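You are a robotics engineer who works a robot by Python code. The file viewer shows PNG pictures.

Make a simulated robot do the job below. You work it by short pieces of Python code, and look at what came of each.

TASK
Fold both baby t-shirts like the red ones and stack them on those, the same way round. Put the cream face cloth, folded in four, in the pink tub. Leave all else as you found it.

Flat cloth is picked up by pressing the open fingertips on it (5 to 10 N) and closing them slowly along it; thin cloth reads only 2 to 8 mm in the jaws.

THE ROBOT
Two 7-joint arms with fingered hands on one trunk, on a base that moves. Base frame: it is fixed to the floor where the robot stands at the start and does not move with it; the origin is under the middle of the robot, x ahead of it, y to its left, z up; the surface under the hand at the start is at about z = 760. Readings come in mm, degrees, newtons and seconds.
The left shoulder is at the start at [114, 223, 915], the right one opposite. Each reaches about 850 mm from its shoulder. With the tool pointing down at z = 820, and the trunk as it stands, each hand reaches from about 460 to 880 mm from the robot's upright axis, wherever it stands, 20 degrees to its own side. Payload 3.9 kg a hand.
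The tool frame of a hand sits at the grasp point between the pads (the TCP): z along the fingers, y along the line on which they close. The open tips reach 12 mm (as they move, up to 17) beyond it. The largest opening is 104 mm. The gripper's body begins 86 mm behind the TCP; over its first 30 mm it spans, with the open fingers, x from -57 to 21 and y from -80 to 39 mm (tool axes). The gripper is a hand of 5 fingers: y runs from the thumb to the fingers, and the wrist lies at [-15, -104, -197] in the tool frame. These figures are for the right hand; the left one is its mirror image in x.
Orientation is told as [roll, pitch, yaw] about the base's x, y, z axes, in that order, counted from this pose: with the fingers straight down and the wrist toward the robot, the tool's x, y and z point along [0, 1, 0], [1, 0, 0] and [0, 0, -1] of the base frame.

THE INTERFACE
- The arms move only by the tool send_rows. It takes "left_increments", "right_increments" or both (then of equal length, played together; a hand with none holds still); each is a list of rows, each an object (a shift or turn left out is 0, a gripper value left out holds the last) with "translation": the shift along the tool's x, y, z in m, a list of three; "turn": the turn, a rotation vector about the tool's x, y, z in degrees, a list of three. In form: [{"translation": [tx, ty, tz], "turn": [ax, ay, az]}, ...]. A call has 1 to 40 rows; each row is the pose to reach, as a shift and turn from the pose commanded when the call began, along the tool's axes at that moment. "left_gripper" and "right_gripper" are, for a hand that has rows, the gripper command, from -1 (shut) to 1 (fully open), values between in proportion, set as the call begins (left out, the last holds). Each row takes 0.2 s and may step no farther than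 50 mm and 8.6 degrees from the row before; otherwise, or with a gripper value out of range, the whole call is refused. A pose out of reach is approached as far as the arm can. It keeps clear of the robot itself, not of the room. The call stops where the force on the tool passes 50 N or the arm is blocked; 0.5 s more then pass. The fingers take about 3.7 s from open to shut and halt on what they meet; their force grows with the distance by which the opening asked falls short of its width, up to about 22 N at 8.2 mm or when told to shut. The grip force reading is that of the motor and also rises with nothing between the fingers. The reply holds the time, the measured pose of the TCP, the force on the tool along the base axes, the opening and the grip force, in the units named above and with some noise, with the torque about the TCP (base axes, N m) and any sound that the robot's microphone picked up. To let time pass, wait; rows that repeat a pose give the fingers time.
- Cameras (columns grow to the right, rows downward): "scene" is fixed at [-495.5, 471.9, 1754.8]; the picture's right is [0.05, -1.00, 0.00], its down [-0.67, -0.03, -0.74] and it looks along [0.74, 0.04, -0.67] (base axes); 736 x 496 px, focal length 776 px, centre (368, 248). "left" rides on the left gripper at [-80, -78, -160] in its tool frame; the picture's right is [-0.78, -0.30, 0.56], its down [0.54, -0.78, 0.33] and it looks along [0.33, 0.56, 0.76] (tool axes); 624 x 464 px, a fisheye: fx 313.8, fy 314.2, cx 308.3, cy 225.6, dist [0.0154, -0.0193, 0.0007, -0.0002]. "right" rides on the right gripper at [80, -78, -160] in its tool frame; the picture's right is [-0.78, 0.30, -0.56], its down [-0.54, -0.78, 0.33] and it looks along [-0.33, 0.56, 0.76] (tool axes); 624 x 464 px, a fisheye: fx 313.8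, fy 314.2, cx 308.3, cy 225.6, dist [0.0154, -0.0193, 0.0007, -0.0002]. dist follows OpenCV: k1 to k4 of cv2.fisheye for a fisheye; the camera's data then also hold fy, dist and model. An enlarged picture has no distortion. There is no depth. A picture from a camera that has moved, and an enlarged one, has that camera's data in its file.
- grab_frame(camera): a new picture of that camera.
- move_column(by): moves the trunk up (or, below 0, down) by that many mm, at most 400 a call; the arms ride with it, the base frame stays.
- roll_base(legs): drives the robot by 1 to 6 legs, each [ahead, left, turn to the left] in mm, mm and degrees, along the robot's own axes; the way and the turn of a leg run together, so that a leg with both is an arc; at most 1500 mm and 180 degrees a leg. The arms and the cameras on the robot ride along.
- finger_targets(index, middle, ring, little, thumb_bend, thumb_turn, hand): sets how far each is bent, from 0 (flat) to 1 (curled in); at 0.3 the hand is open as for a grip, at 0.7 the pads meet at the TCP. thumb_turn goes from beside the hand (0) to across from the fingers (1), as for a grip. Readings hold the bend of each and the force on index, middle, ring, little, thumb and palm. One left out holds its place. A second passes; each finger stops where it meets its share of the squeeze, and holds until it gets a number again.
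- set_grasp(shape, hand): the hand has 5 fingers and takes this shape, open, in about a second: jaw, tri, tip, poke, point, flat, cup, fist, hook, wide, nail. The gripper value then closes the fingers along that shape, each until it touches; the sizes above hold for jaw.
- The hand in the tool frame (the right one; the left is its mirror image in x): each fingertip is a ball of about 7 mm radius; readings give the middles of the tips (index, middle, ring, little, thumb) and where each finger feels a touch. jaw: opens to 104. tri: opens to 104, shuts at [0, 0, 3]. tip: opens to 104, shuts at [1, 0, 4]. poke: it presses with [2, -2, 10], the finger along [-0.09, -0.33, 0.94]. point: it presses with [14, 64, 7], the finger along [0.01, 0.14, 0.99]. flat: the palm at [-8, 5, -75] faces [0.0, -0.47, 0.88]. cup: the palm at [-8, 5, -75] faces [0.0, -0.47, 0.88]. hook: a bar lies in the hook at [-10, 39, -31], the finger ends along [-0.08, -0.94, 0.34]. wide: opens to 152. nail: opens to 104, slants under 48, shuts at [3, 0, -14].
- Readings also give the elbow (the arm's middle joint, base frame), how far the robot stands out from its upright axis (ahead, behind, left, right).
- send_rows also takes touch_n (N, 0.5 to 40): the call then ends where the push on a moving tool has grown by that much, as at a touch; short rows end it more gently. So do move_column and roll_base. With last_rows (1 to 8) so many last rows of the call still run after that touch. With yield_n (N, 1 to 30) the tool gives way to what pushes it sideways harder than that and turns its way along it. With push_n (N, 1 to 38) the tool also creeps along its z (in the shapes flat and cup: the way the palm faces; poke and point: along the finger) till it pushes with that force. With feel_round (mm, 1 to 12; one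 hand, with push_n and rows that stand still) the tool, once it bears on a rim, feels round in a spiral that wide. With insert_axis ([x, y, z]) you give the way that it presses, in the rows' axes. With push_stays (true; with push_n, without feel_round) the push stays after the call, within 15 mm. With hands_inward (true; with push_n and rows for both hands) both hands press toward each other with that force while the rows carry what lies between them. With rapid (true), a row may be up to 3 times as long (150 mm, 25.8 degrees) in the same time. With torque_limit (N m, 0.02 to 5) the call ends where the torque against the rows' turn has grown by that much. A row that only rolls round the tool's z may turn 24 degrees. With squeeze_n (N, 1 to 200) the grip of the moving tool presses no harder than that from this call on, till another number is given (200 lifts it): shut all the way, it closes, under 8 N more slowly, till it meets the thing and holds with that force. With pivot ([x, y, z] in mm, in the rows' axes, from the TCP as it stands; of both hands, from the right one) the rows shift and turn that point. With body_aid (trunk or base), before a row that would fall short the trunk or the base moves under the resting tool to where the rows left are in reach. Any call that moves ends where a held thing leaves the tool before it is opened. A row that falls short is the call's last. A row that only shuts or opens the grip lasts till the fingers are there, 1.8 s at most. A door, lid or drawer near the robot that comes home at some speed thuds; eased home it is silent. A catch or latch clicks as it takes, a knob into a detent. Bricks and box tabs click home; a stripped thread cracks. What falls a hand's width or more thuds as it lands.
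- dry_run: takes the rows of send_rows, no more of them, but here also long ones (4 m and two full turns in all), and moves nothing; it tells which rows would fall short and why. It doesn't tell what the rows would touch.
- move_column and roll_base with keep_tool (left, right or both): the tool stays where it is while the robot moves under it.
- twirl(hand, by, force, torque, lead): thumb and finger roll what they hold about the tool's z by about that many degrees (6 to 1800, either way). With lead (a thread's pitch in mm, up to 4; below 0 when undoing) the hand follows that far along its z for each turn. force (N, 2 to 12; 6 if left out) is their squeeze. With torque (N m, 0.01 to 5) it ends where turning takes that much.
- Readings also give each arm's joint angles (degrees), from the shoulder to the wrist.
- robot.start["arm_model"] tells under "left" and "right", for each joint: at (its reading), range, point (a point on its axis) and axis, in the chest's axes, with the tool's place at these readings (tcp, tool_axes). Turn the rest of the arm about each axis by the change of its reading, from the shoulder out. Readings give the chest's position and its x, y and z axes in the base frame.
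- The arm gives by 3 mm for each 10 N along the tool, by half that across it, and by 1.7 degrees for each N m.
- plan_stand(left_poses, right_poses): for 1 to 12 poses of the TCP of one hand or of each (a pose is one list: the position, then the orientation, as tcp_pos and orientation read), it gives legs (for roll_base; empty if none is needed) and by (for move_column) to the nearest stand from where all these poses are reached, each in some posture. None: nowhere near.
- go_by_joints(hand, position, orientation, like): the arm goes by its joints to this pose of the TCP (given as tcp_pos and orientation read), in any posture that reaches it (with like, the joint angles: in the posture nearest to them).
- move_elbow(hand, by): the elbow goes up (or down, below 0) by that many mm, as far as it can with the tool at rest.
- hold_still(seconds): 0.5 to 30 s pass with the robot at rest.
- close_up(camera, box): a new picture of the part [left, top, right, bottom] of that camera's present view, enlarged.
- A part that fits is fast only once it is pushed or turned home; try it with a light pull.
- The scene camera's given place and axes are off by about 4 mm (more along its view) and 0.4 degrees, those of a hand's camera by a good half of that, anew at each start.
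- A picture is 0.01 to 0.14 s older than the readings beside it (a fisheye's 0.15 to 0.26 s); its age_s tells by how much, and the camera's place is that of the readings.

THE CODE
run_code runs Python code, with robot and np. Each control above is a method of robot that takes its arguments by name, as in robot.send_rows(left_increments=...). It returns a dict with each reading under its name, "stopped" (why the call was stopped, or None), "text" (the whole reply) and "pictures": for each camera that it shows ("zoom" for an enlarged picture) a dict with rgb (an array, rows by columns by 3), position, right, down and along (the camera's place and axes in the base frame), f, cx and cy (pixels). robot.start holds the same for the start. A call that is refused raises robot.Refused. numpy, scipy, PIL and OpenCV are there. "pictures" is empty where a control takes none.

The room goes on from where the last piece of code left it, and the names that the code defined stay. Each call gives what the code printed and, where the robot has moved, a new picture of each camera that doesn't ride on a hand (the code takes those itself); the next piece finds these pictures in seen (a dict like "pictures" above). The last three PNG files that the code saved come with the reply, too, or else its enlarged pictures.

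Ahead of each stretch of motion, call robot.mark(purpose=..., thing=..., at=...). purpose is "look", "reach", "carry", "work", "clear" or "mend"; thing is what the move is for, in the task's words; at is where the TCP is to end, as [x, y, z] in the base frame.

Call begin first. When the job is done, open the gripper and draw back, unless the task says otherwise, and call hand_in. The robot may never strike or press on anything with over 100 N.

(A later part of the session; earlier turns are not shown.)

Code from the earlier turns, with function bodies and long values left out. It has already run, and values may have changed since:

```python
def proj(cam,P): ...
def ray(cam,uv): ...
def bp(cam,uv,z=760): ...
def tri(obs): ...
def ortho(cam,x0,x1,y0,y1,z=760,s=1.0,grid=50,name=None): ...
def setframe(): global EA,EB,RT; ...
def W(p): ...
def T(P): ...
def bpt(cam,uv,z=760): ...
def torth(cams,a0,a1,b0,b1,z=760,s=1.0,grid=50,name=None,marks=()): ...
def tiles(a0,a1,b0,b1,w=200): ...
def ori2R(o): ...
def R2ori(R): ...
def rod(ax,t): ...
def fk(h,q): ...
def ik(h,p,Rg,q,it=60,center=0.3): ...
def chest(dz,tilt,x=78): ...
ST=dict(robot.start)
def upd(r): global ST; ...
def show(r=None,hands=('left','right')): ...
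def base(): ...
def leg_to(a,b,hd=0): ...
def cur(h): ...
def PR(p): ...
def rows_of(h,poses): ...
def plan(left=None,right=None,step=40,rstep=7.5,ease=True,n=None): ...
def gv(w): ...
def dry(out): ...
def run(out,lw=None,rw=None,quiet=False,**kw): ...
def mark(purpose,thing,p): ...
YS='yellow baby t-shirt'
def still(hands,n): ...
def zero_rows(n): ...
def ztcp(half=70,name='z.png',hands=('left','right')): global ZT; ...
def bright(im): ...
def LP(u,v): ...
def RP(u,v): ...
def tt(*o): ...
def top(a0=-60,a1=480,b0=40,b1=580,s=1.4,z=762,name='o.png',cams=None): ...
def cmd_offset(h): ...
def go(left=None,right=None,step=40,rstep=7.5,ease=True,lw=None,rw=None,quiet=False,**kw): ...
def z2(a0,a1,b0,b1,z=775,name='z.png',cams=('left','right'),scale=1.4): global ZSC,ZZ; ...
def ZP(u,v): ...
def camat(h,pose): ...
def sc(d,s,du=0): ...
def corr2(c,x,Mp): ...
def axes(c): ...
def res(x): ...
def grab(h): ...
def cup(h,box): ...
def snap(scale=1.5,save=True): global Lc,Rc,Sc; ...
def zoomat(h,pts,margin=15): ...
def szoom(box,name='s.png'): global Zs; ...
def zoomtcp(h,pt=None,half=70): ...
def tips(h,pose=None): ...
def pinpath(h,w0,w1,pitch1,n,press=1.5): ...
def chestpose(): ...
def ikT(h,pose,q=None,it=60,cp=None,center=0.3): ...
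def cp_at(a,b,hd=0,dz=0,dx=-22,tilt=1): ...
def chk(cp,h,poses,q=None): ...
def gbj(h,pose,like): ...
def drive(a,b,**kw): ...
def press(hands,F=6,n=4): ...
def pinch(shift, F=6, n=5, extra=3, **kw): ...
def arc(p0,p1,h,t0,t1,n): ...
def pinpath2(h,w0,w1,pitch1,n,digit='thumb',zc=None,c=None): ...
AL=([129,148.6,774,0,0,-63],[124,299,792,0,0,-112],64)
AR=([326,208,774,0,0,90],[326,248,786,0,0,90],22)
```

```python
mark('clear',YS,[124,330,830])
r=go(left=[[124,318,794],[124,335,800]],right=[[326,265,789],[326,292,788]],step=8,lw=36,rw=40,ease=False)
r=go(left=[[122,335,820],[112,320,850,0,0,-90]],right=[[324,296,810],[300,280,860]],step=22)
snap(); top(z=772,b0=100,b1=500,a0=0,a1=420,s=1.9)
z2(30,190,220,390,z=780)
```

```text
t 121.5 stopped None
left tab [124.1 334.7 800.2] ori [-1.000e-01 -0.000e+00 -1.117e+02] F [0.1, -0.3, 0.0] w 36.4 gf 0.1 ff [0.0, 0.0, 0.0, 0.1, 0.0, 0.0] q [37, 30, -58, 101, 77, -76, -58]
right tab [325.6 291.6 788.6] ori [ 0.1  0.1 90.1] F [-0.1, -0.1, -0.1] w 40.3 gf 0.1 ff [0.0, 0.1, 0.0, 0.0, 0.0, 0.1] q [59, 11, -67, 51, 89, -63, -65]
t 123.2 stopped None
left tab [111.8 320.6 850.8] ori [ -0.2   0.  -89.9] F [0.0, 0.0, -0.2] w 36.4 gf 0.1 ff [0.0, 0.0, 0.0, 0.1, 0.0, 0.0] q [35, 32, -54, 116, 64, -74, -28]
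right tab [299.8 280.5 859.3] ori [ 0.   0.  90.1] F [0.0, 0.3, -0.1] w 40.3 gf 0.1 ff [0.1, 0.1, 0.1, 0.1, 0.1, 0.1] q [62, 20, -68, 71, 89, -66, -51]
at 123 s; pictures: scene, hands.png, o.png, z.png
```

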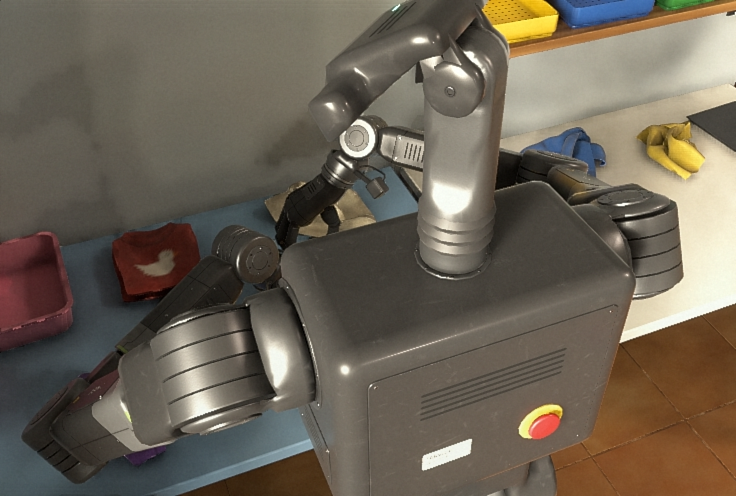

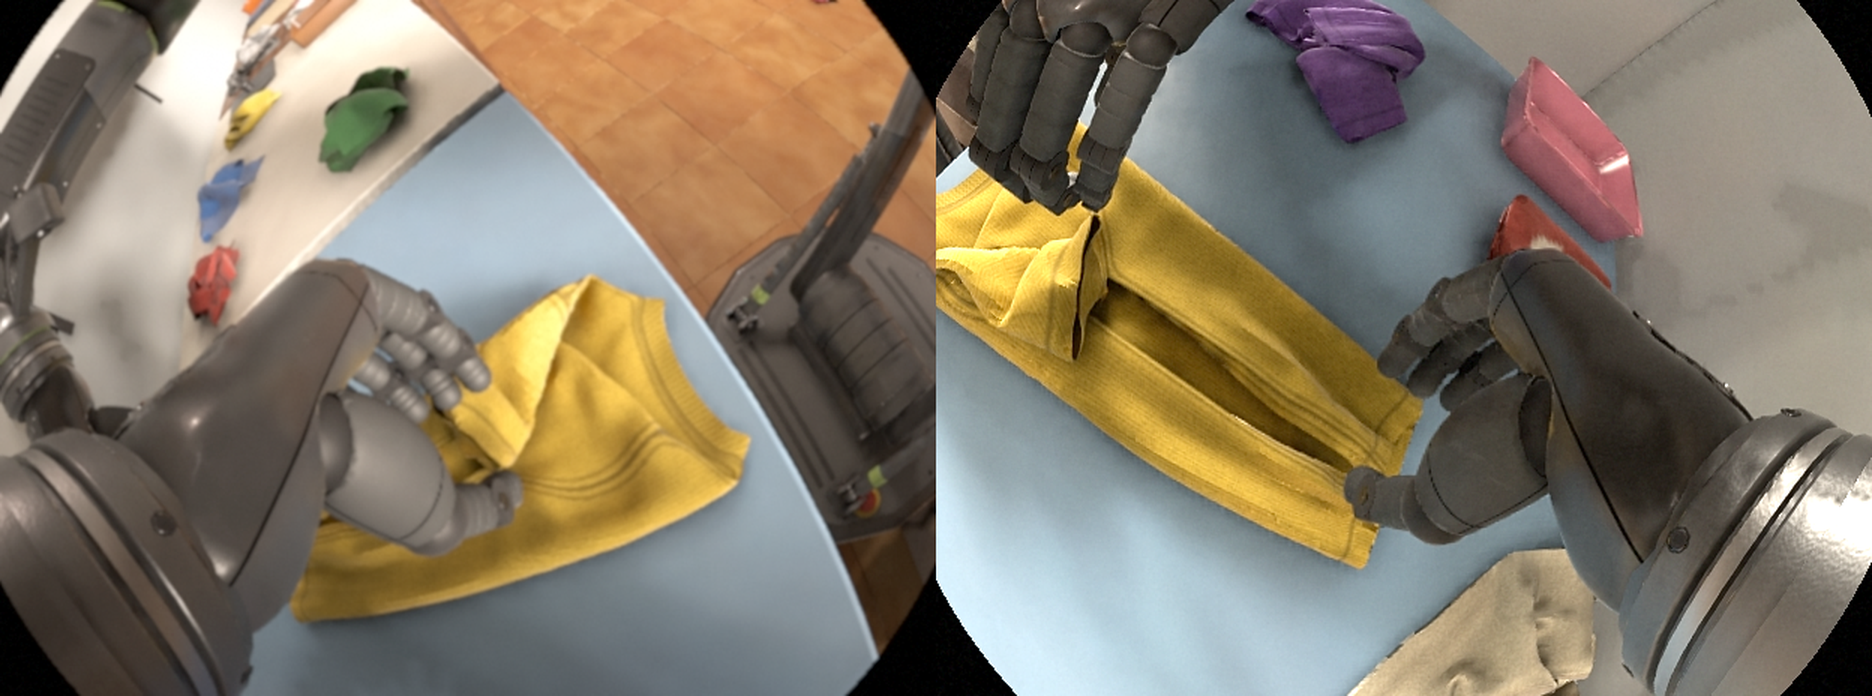

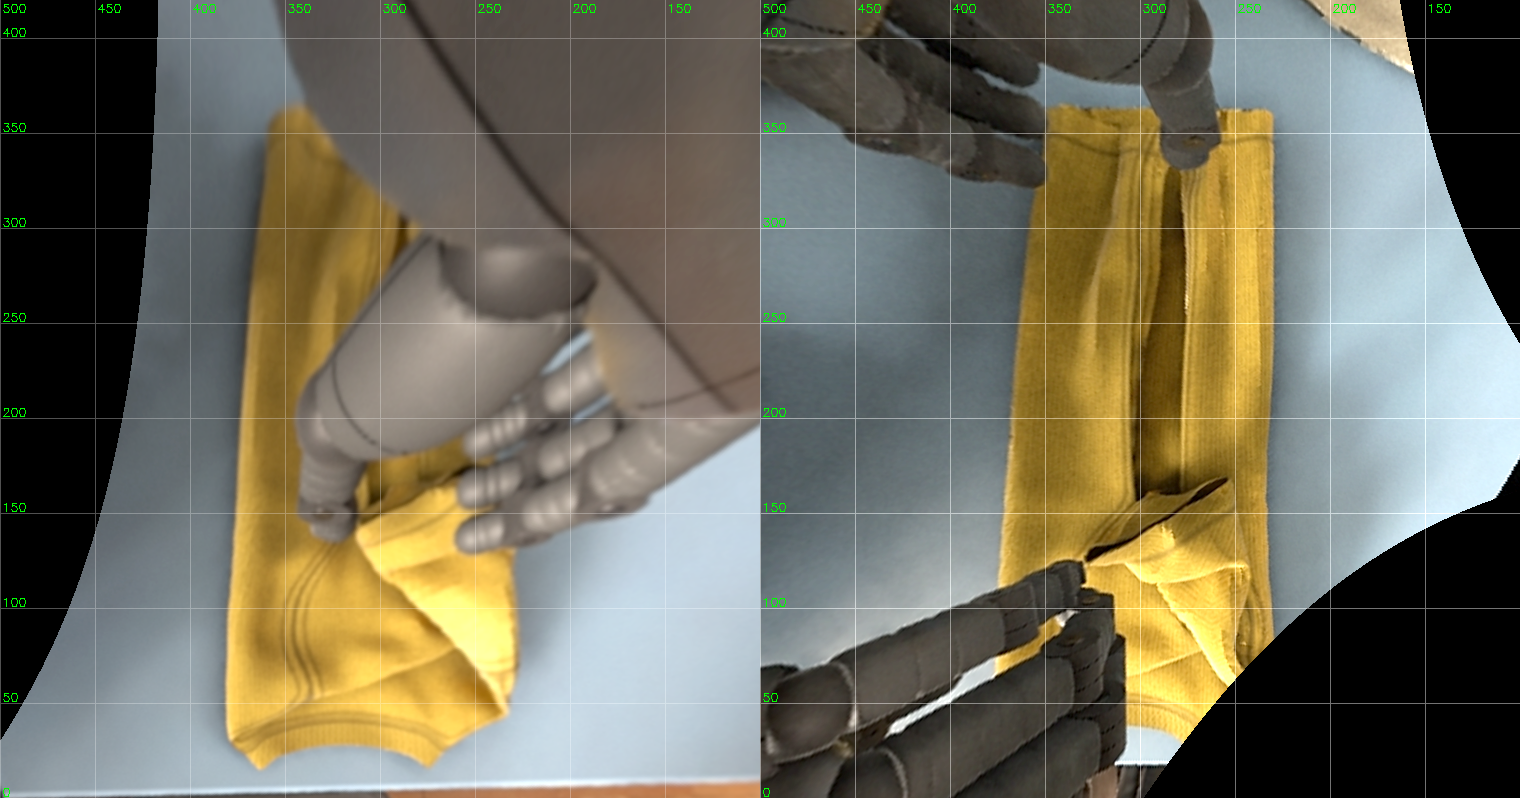

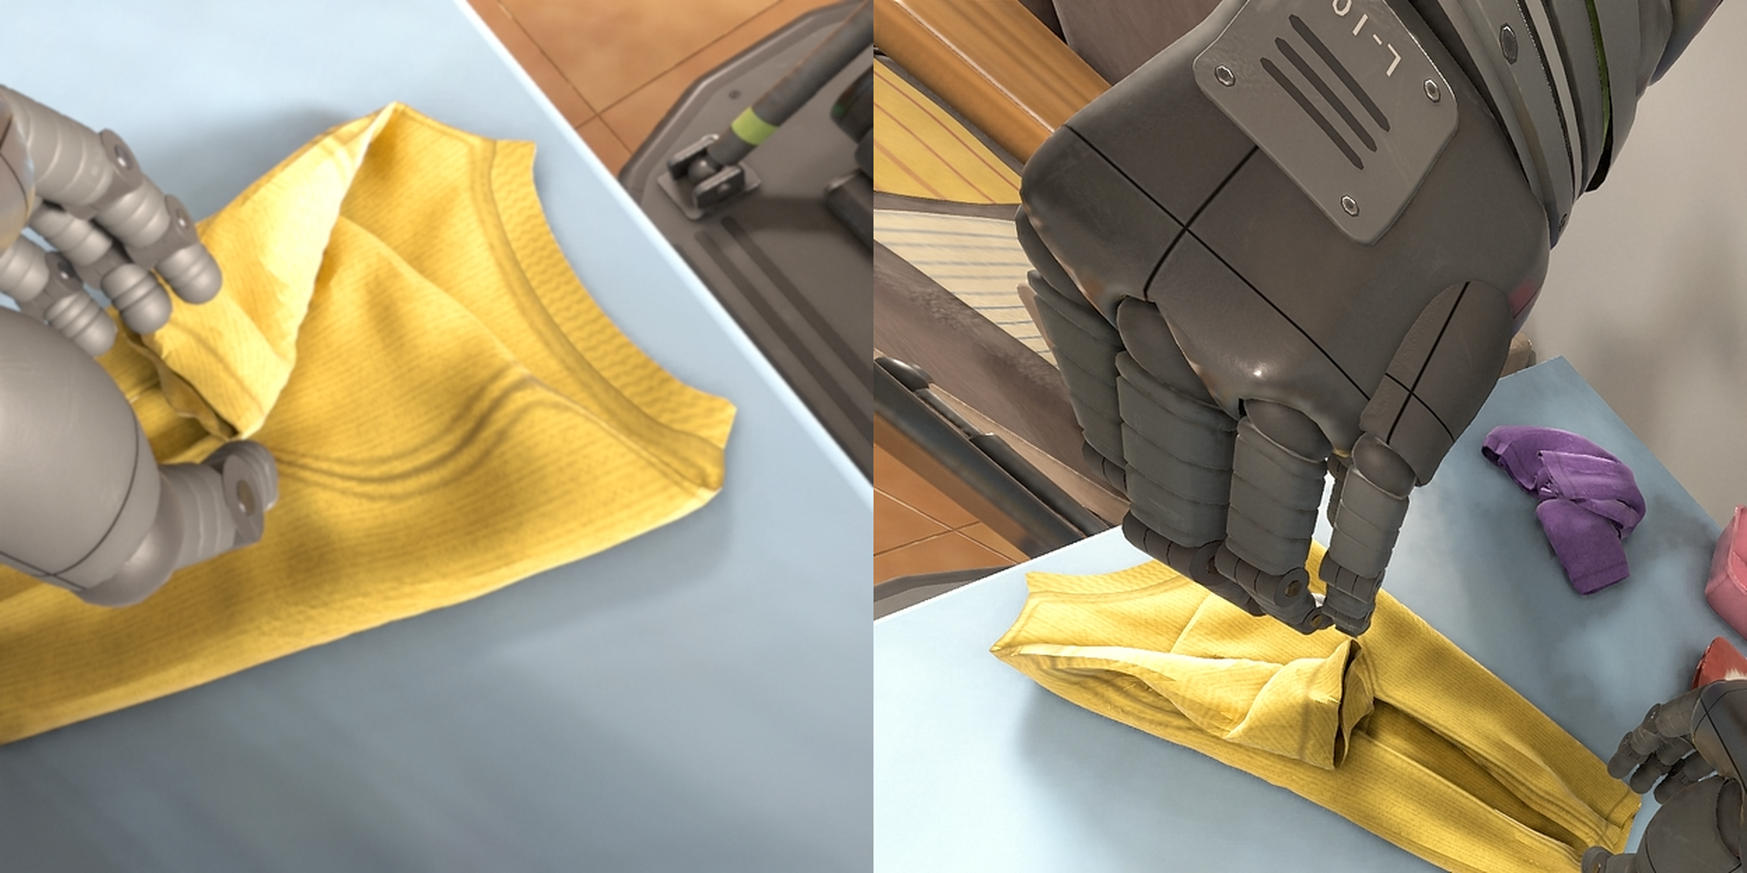

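```python
tt(ZP(240,437),ZP(1352,641)); tt(ZP(395,102),ZP(990,652)); tt(ZP(535,142),ZP(1027,573)); tt(ZP(297,355),ZP(1285,660))
for uv in [(1225,738),(1338,768),(1120,680),(1150,660)]:
    c,q=ZP(*uv); print(uv,[bpt(c,q,z).round().tolist() for z in (775,785,795)])
cp=chestpose()
chk(cp,'left',[[35,365,775,-16,-3,-8],[60,365,775,-16,0,-8],[200,357,890,-16,0,-8],[345,350,797,-16,0,-8]],q=ST['left_joint angles'])
chk(cp,'right',[[35,245,775,16,-3,8],[60,245,775,16,0,8],[200,237,890,16,0,8],[345,230,797,16,0,8]],q=ST['right_joint angles'])
```

```text
[134. 318. 791.] [1. 1.]
[ 44. 234. 771.] [0. 0.]
[ 16. 272. 764.] [0.6 0.6]
[112. 296. 772.] [1.8 1.8]
(1225, 738) [[124.0, 243.0, 775.0], [128.0, 241.0, 785.0], [132.0, 239.0, 795.0]]
(1338, 768) [[170.0, 254.0, 775.0], [172.0, 252.0, 785.0], [174.0, 250.0, 795.0]]
(1120, 680) [[79.0, 246.0, 775.0], [85.0, 244.0, 785.0], [91.0, 242.0, 795.0]]
(1150, 660) [[78.0, 260.0, 775.0], [84.0, 257.0, 785.0], [90.0, 255.0, 795.0]]
  left [35, 365, 775, -16, -3, -8] [-19, 30, -38, 133, -7, -59, 48] e0 m11 elbow [-274, 670, 929]
  left [60, 365, 775, -16, 0, -8] [-10, 31, -39, 130, 0, -64, 49] e0 m14 elbow [-233, 672, 922]
  left [200, 357, 890, -16, 0, -8] [24, 27, -39, 123, 24, -83, 49] e0 m21 elbow [-59, 655, 941]
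  left [345, 350, 797, -16, 0, -8] [37, 18, -44, 81, 29, -58, 36] e0 m41 elbow [4, 606, 960]
  right [35, 245, 775, 16, -3, 8] [-2, 37, -58, 132, -12, -65, 68] e0 m12 elbow [-195, -114, 935]
  right [60, 245, 775, 16, 0, 8] [3, 36, -56, 129, -3, -67, 65] e0 m15 elbow [-170, -107, 932]
  right [200, 237, 890, 16, 0, 8] [33, 33, -50, 123, 27, -79, 59] e0 m21 elbow [-32, -95, 973]
  right [345, 230, 797, 16, 0, 8] [41, 23, -53, 82, 33, -54, 43] e0 m46 elbow [16, -44, 981]
at 123 s; pictures: none, as the robot has not moved
```

```python
def ntips(h,w,pose):
    s=1 if h=='left' else -1; y=7+w/2
    loc=np.array([[-6*s,y,4],[11*s,y,4],[27.5*s,y+1,0.3],[43*s,y+2,-12],[0,-y-.5,3]])
    return np.array(pose[:3])+loc@ori2R(pose[3:]).T
def zfor(h,w,o,zb): return zb+7-ntips(h,w,[0,0,0]+list(o))[:,2].min()
oL=[-8,-5,-22]; oR=[8,-5,22]
print(ntips('left',44,[25,367,778]+oL).round(1)); print(ntips('left',0,[47,358,778,-8,-14,-22]).round(1))
mark('reach',YS,[25,367,778])
r=go(left=[[60,362,835,-6,-3,-45],[25,367,800]+oL,[25,367,790]],right=[[110,235,845,6,-3,45],[42,244,800]+oR,[42,244,790]],step=30,lw=44,rw=44)
snap(); top(z=768,b0=180,b1=440,a0=-30,a1=200,s=3)
print(tips('left'),tips('right'))
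```

```text
[[ 49.6 350.1 777.4]
 [ 56.1 365.6 775.1]
 [ 63.2 380.9 776.5]
 [ 69.7 396.7 786.6]
 [ -2.2 377.5 772.5]]
[[ 51.6 349.1 776.7]
 [ 58.4 364.5 774.4]
 [ 65.3 379.9 775.9]
 [ 70.4 396.3 785.9]
 [ 40.8 360.1 773.3]]
t 127.2 stopped None
left tab [ 26.1 366.5 788.7] ori [ -7.9  -5.4 -22.3] F [-0.2, -0.5, 0.1] w 43.6 gf 0.1 ff [0.0, 0.0, 0.0, 0.1, 0.0, 0.1] q [-15, 34, -42, 136, -4, -61, 36]
right tab [ 42.4 243.3 790.2] ori [ 8.  -5.1 22. ] F [0.2, 0.1, -0.3] w 43.6 gf 0.0 ff [0.0, 0.0, 0.0, 0.1, 0.1, 0.0] q [11, 42, -68, 134, -6, -66, 60]
[[ 50.7 349.1 789.2]
 [ 57.4 365.3 785.9]
 [ 64.7 379.3 788.3]
 [ 71.1 396.1 797.8]
 [ -1.  377.3 783.3]] [[ 66.2 259.9 790. ]
 [ 73.7 244.2 787.6]
 [ 80.2 229.4 789.8]
 [ 86.6 215.2 799.1]
 [ 15.3 232.7 784.9]]
at 127 s; pictures: scene, hands.png, o.png
```

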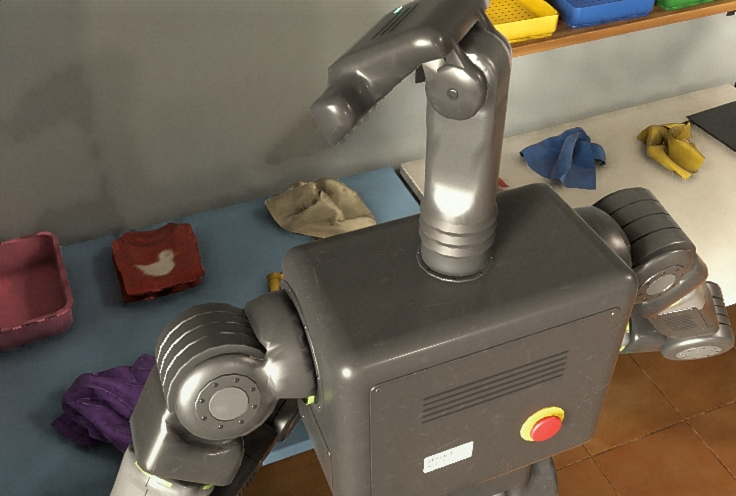

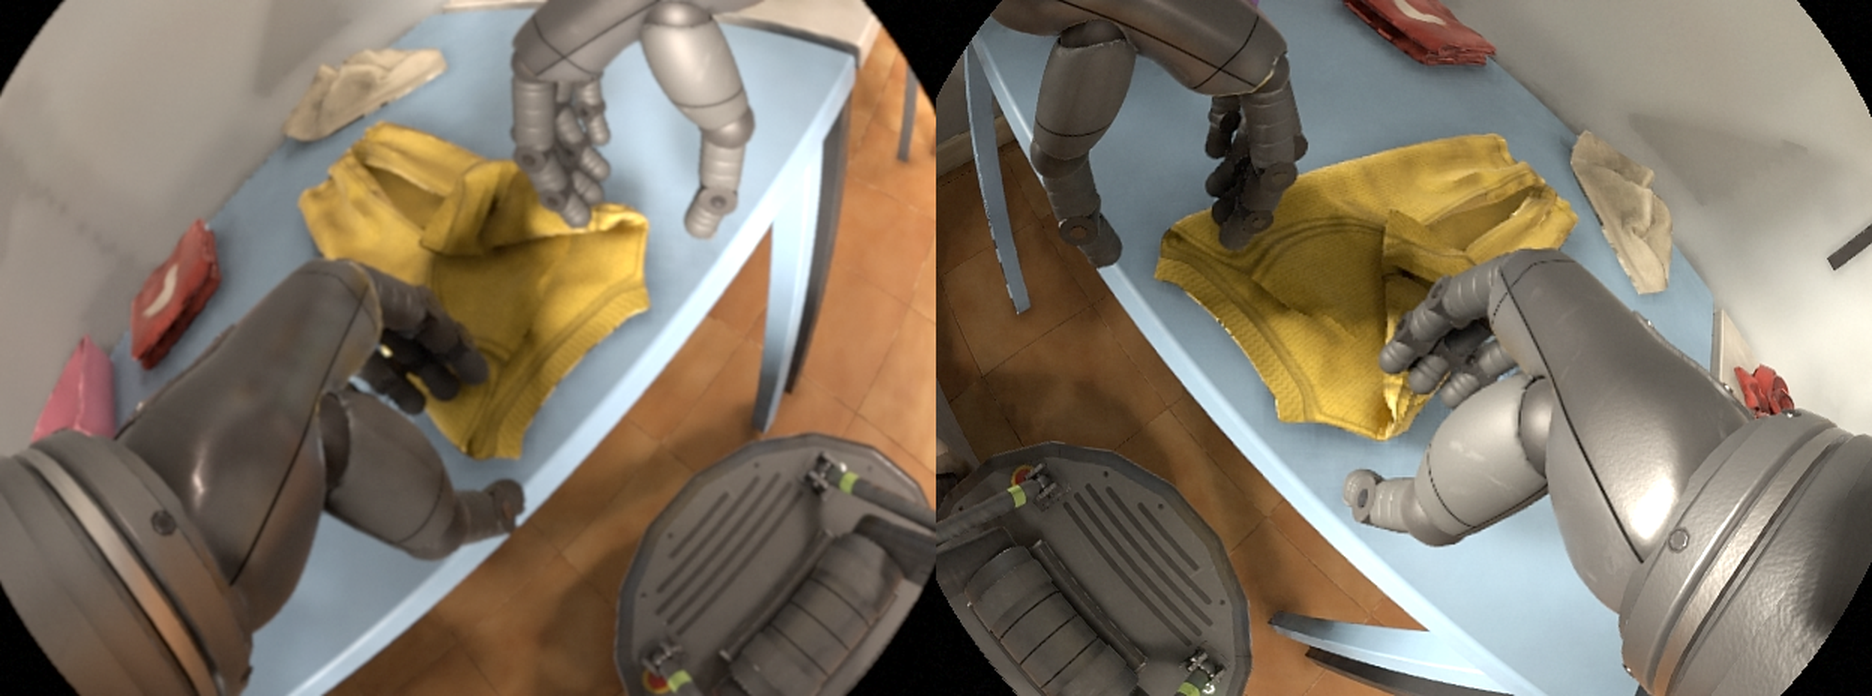

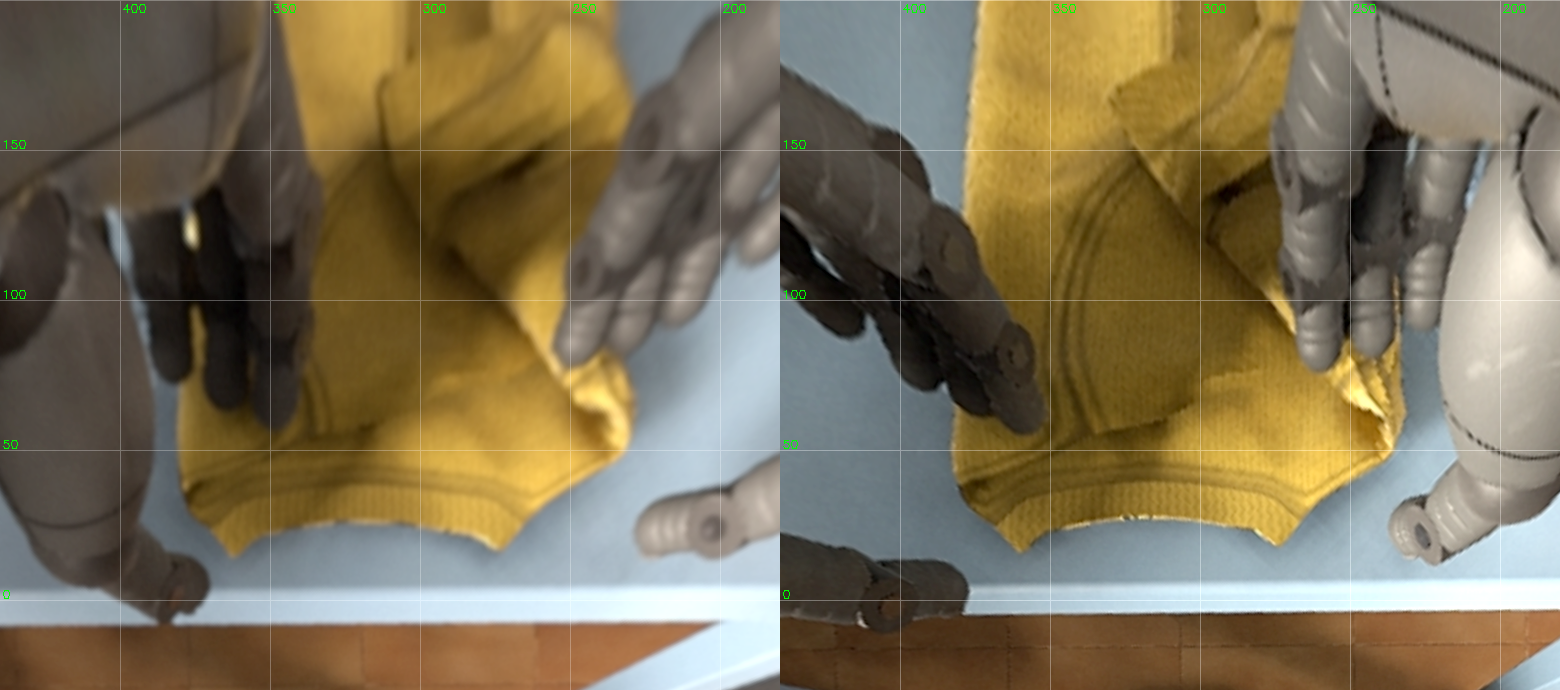

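```python
r=go(left=[[29,365,776]+oL],right=[[43,248,776]+oR],step=8)
press(('left','right'),F=3,n=3); show(); print(tips('left'),tips('right'))
def pinch2(spec,F=4,n=8,extra=2,sq=12):
    # spec: {hand:(digit that stays, end pitch)}; the other digit sweeps in
    k={}
    for h,(digit,p1) in spec.items():
        w0=ST[h+'_grip_width']; w1=-9 if digit=='fingers' else 4
        poses=pinpath2(h,w0,w1,p1,n,digit=digit); poses=np.vstack([poses]+[poses[-1]]*extra)
        k[h+'_increments']=rows_of(h,poses); k[h+'_gripper']=-1
    if F: k['push_n']=F
    r=robot.send_rows(**k,squeeze_n=sq); show(r,tuple(spec)); return r
mark('work',YS,[50,357,775])
pinch2({'left':('fingers',-12),'right':('fingers',-12)},F=3)
print(ST['left_fingertips'],ST['right_fingertips'])
ztcp(half=80)
```

```text
t 128.0 stopped None
left tab [ 28.4 364.9 776.3] ori [ -7.8  -4.9 -21.8] F [-0.3, -0.5, 0.4] w 43.6 gf 0.2 ff [0.0, 0.1, 0.0, 0.1, 0.0, 0.0] q [-15, 33, -42, 134, -5, -60, 36]
right tab [ 43.  248.1 776.4] ori [ 8.  -5.2 22.1] F [0.3, -0.1, 1.1] w 43.6 gf 0.1 ff [0.0, 0.0, 0.0, 0.1, 0.0, 0.0] q [10, 40, -68, 131, -8, -65, 60]
t 128.8 stopped None
left tab [ 29.  364.7 773.8] ori [ -7.8  -5.  -21.8] F [-0.5, -0.1, 1.4] w 43.9 gf 0.1 ff [0.1, 0.0, 0.0, 0.0, 0.0, 0.0] q [-15, 33, -42, 133, -5, -59, 36]
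right tab [ 43.3 248.4 775.6] ori [ 7.9 -5.2 22. ] F [0.3, -0.6, 1.7] w 44.3 gf 0.0 ff [0.0, 0.1, 0.1, 0.0, 0.1, 0.0] q [10, 40, -68, 131, -8, -64, 60]
[[ 53.6 347.6 774.1]
 [ 60.3 363.5 771.8]
 [ 67.4 377.9 773.3]
 [ 73.7 394.7 782.8]
 [  1.7 375.4 768.6]] [[ 67.1 264.9 775.4]
 [ 74.7 249.3 773.6]
 [ 81.1 234.5 775.3]
 [ 87.5 220.2 784.6]
 [ 16.2 237.7 770.2]]
t 131.4 stopped None
left tab [ 46.5 357.6 777.5] ori [ -8.3 -10.8 -21.7] F [-14.0, -1.4, 2.0] w 11.5 gf 12.4 ff [0.0, 0.0, 0.0, 0.0, 14.9, 0.0] q [-15, 32, -42, 131, -8, -52, 37]
right tab [ 66.6 258.6 777.6] ori [  7.6 -11.8  22.2] F [-0.1, 0.1, 2.5] w 0.0 gf 12.5 ff [0.1, 0.0, 0.0, 0.1, 0.0, 0.0] q [10, 39, -67, 128, -14, -59, 62]
[[-4.4, -6.5, -0.4], [11.1, -2.9, 1.0], [28.9, 0.3, 0.6], [42.8, 1.5, -11.9], [-1.0, -43.6, 3.5]] [[8.3, 3.9, 3.8], [-10.9, 2.7, 4.2], [-28.1, 0.8, 0.9], [-41.0, 1.6, -13.1], [-0.3, -7.9, 4.0]]
at 132 s; pictures: scene, z.png
```

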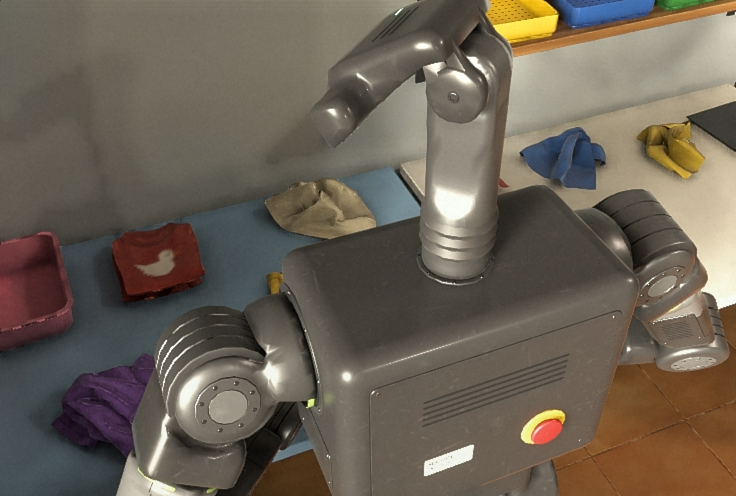

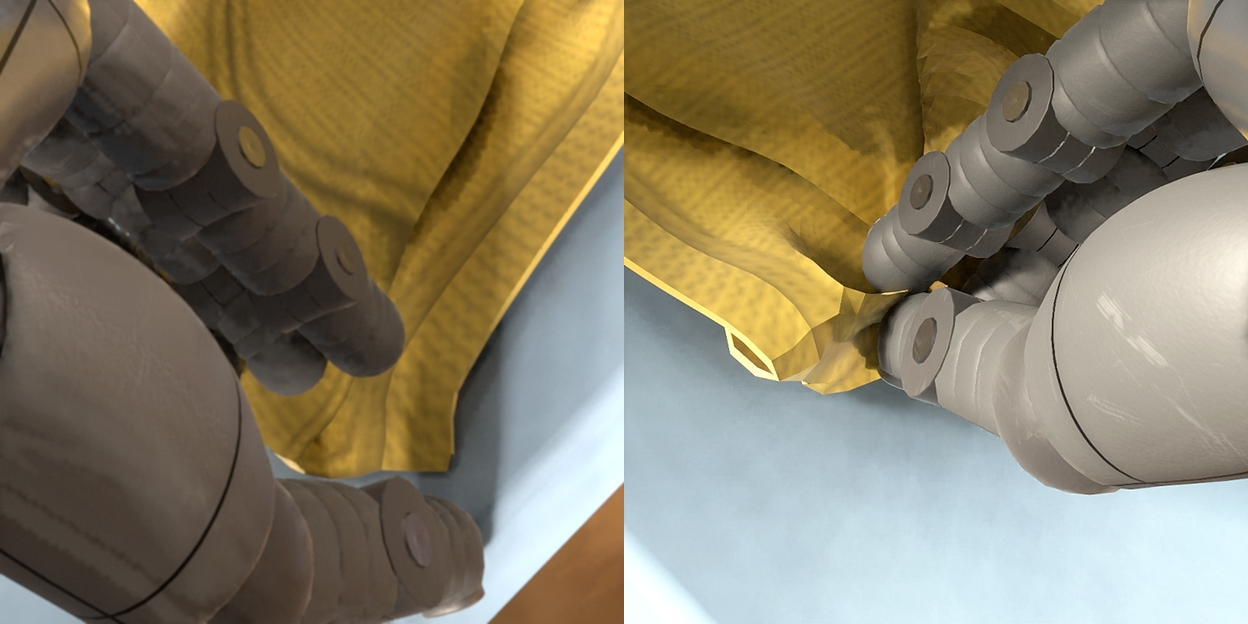

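```python
mark('mend',YS,[36,362,776])
r=go(left=[[36,362,788,-8,-5,-22],[35,362,786,-8,-1,-22]],step=4,lw=36)
print(tips('left'))
snap(); top(z=766,b0=180,b1=440,a0=-30,a1=200,s=3)
```

```text
t 134.0 stopped None
left tab [ 39.7 359.9 787. ] ori [ -7.9  -1.9 -22.2] F [-0.2, -0.6, 0.1] w 34.6 gf 0.0 ff [0.0, 0.0, 0.0, 0.0, 0.1, 0.0] q [-10, 31, -42, 134, 1, -67, 34]
[[ 59.9 344.4 785.1]
 [ 67.3 360.8 781.5]
 [ 73.  374.6 784.9]
 [ 81.5 389.7 793.9]
 [ 15.5 369.6 783.4]]
at 134 s; pictures: scene, hands.png, o.png
```

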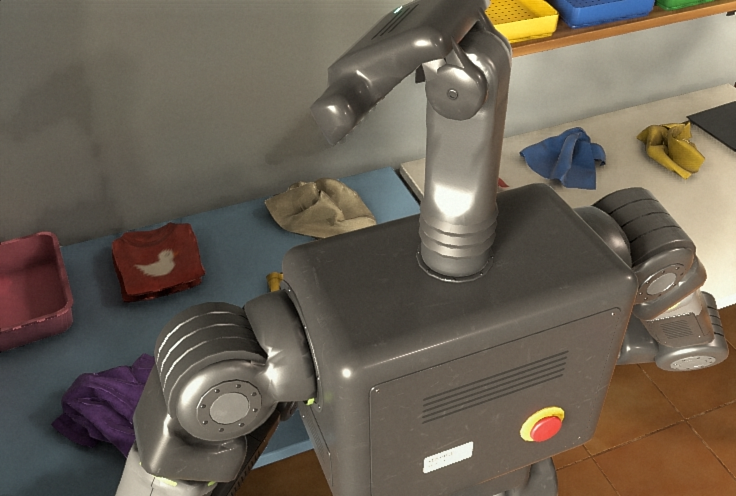

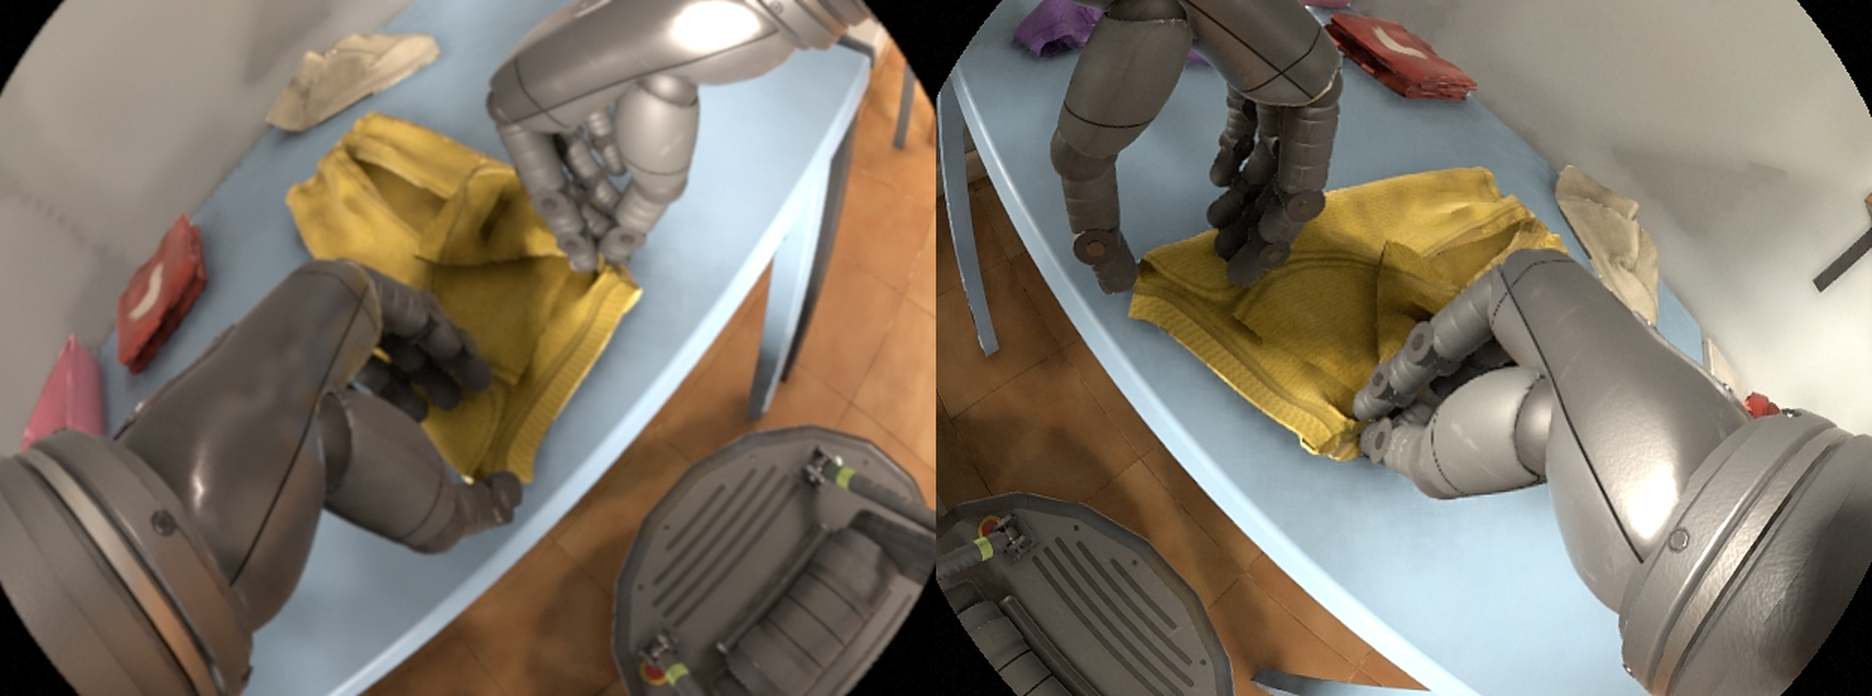

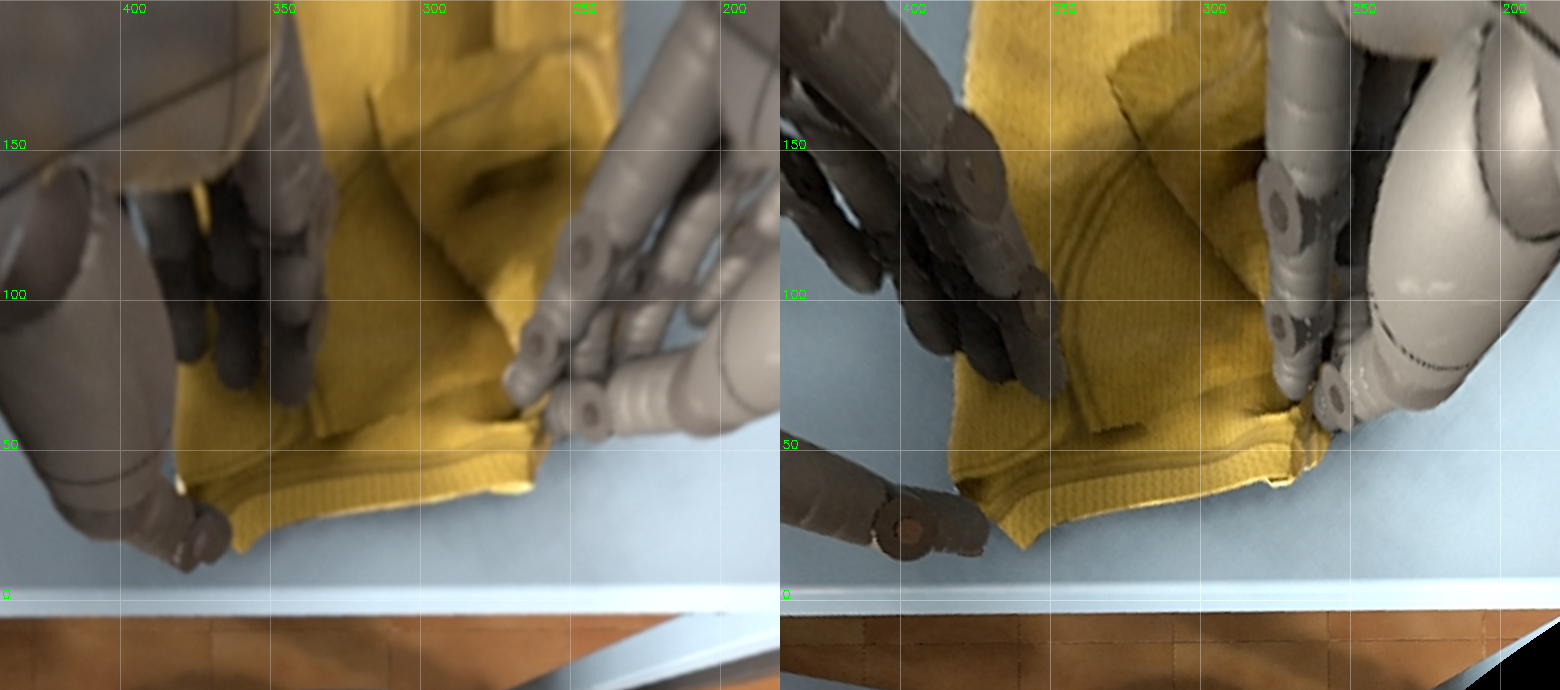

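```python
r=go(left=[[37,364,775,-8,-5,-22]],step=6)
press(('left',),F=3,n=3); print(tips('left'))
pinch2({'left':('fingers',-12)},F=3,n=7)
print(ST['left_fingertips'])
ztcp(half=80)
```

```text
t 135.1 stopped None
left tab [ 37.3 364.2 774.9] ori [ -7.7  -5.1 -22.2] F [0.4, -0.8, 1.2] w 34.9 gf 0.1 ff [0.0, 0.0, 0.0, 0.0, 0.0, 0.0] q [-13, 33, -42, 133, -3, -60, 35]
[[ 57.6 348.3 773.7]
 [ 65.4 363.7 771.9]
 [ 70.7 378.5 773.6]
 [ 78.7 393.8 782.8]
 [ 13.4 373.5 769.2]]
t 138.3 stopped None
left tab [ 57.6 355.8 776.3] ori [ -7.9 -12.1 -21.9] F [-0.6, -0.6, 4.2] w 0.0 gf 12.2 ff [0.1, 0.0, 0.0, 0.1, 0.1, 0.0] q [-15, 32, -41, 130, -8, -51, 36]
[[-7.3, 1.1, 3.8], [11.3, 3.3, 5.2], [27.5, -0.1, 1.7], [43.1, 1.5, -11.9], [-0.8, -6.1, 3.7]]
at 138 s; pictures: scene, z.png
```

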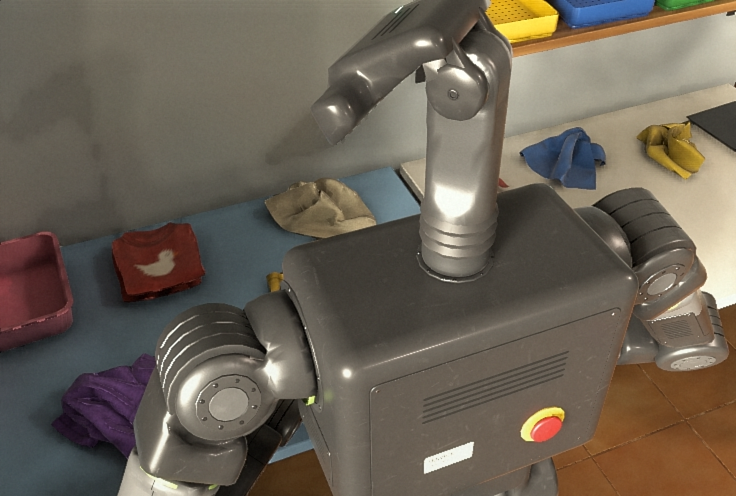

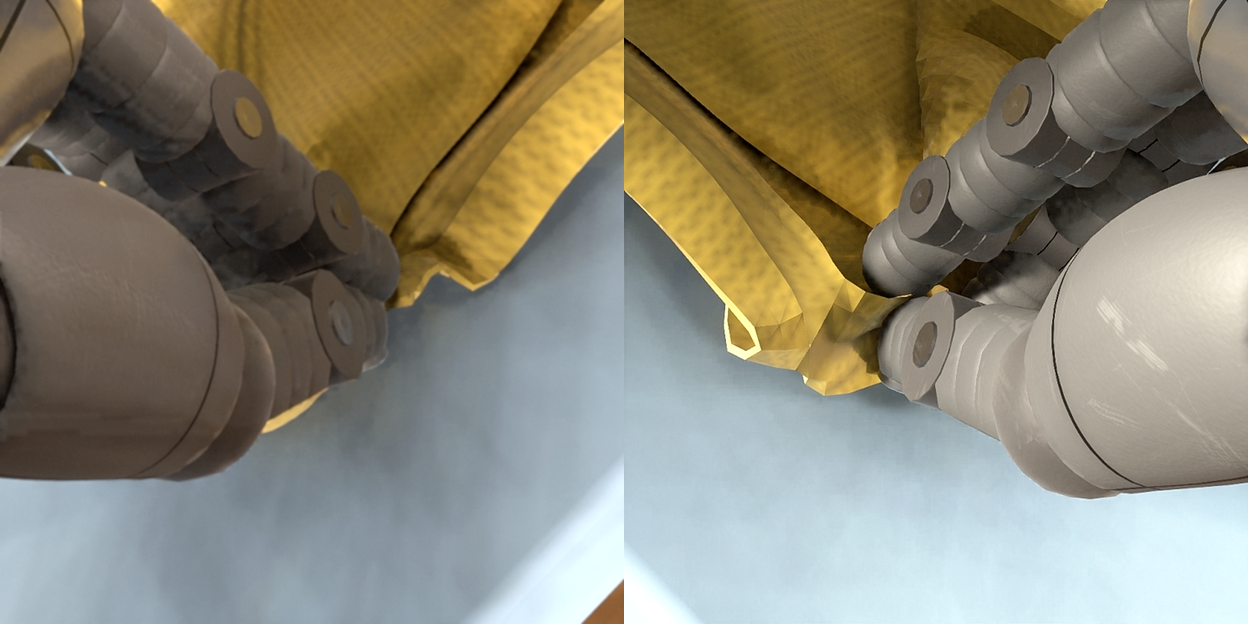

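```python
def roty(o,phi): return R2ori(rod([0,1,0],np.radians(phi))@ori2R(o))
def arc2(c,p1,h,phi,t0,t1,n):
    out=[]
    for t in np.linspace(t0,t1,n+1)[1:]:
        s=(1-np.cos(np.pi*t))/2; p=np.array(c[:3],float)*(1-s)+np.array(p1,float)*s; p[2]+=h*np.sin(np.pi*t)
        out.append(np.r_[p,roty(c[3:],phi*t)].tolist())
    return out
HL=(cur('left'),[340,341,800],118,40); HR=(cur('right'),[336,243,800],114,40)
mark('work',YS,[340,341,800])
r=go(left=arc2(*HL,0,0.55,6),right=arc2(*HR,0,0.55,6),step=22)
snap()
```

```text
t 142.1 stopped None
left tab [220.3 348.1 904.6] ori [-15.9   8.7 -21.7] F [0.0, -1.0, 0.4] w 0.0 gf 11.8 ff [0.0, 0.0, 0.0, 0.0, 0.0, 0.0] q [31, 18, -30, 111, 37, -94, 29]
right tab [222.8 248.5 900. ] ori [16.2  8.8 21.9] F [0.0, 0.0, -0.3] w 0.0 gf 11.6 ff [0.0, 0.0, 0.0, 0.0, 0.0, 0.1] q [44, 30, -51, 110, 48, -79, 43]
at 142 s; pictures: scene, hands.png
```

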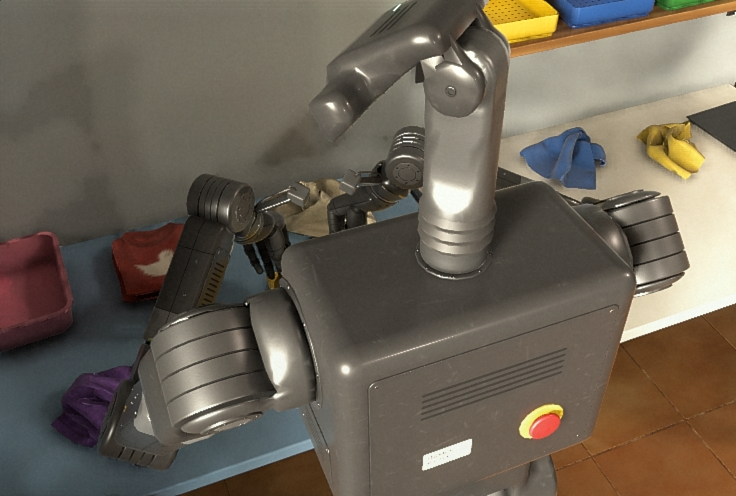

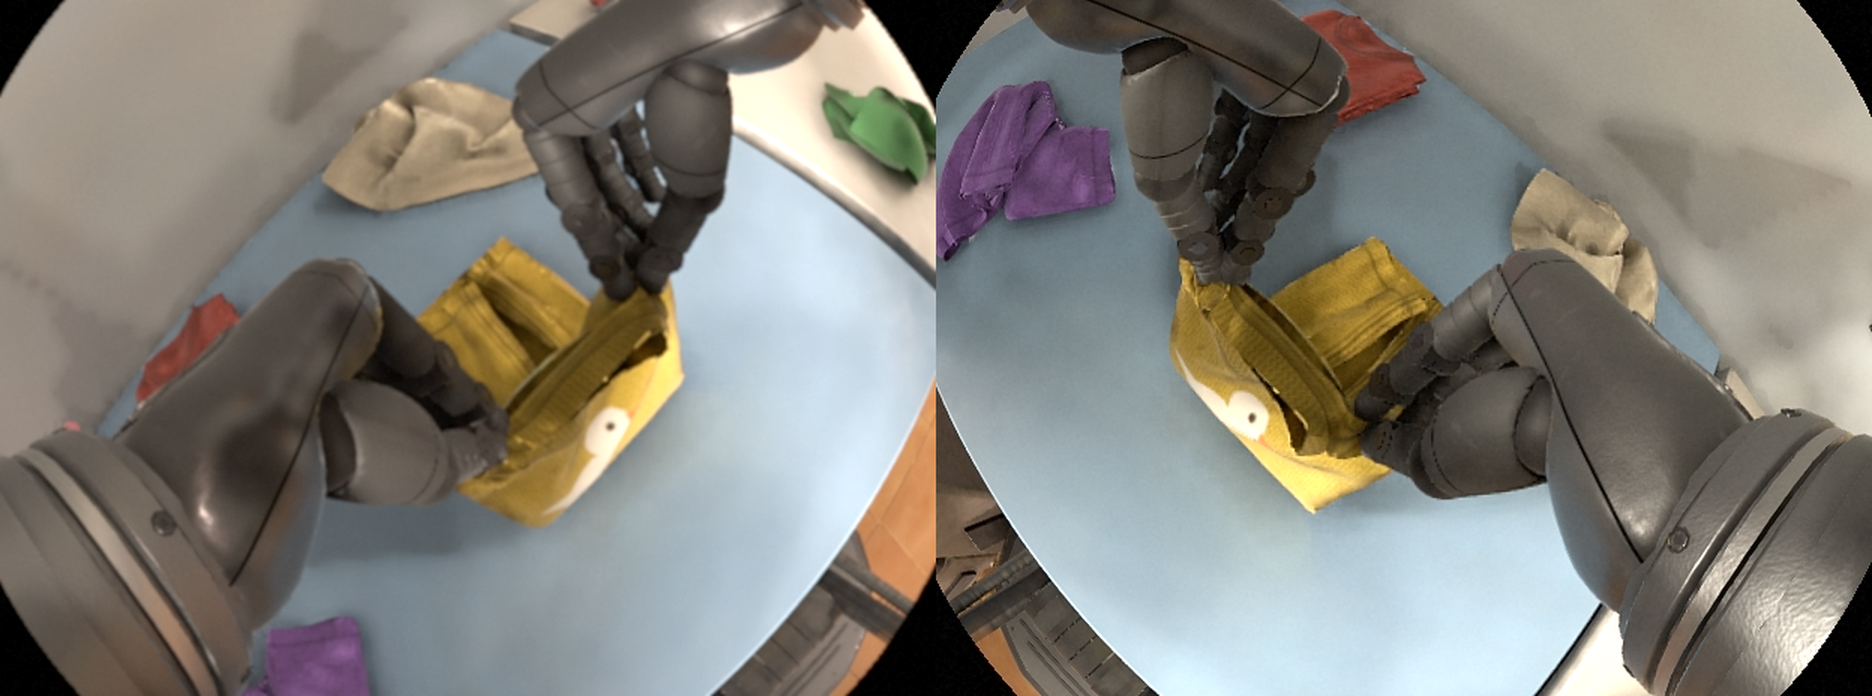

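```python
print(bpt(*LP(503,238),772),bpt(*RP(1378,238),772))
r=go(left=arc2(*HL,0.55,0.9,4),right=arc2(*HR,0.55,0.9,4),step=22)
snap(); top(z=775,b0=160,b1=440,a0=140,a1=440,s=2.6)
```

```text
[359.54857407 235.37586884 772.        ] [363.9025745  347.82191796 772.        ]
t 144.5 stopped None
left tab [333.9 340.5 836.6] ori [-21.6  21.2 -22.9] F [0.1, -0.8, 0.3] w 0.0 gf 12.0 ff [0.1, 0.1, 0.0, 0.0, 0.1, 0.1] q [49, 9, -34, 63, 47, -82, 14]
right tab [329.6 243.6 835. ] ori [21.2 21.3 23.4] F [0.3, 0.1, 0.2] w 0.0 gf 11.9 ff [0.0, 0.0, 0.0, 0.1, 0.0, 0.1] q [54, 16, -51, 64, 60, -76, 20]
at 145 s; pictures: scene, hands.png, o.png
```

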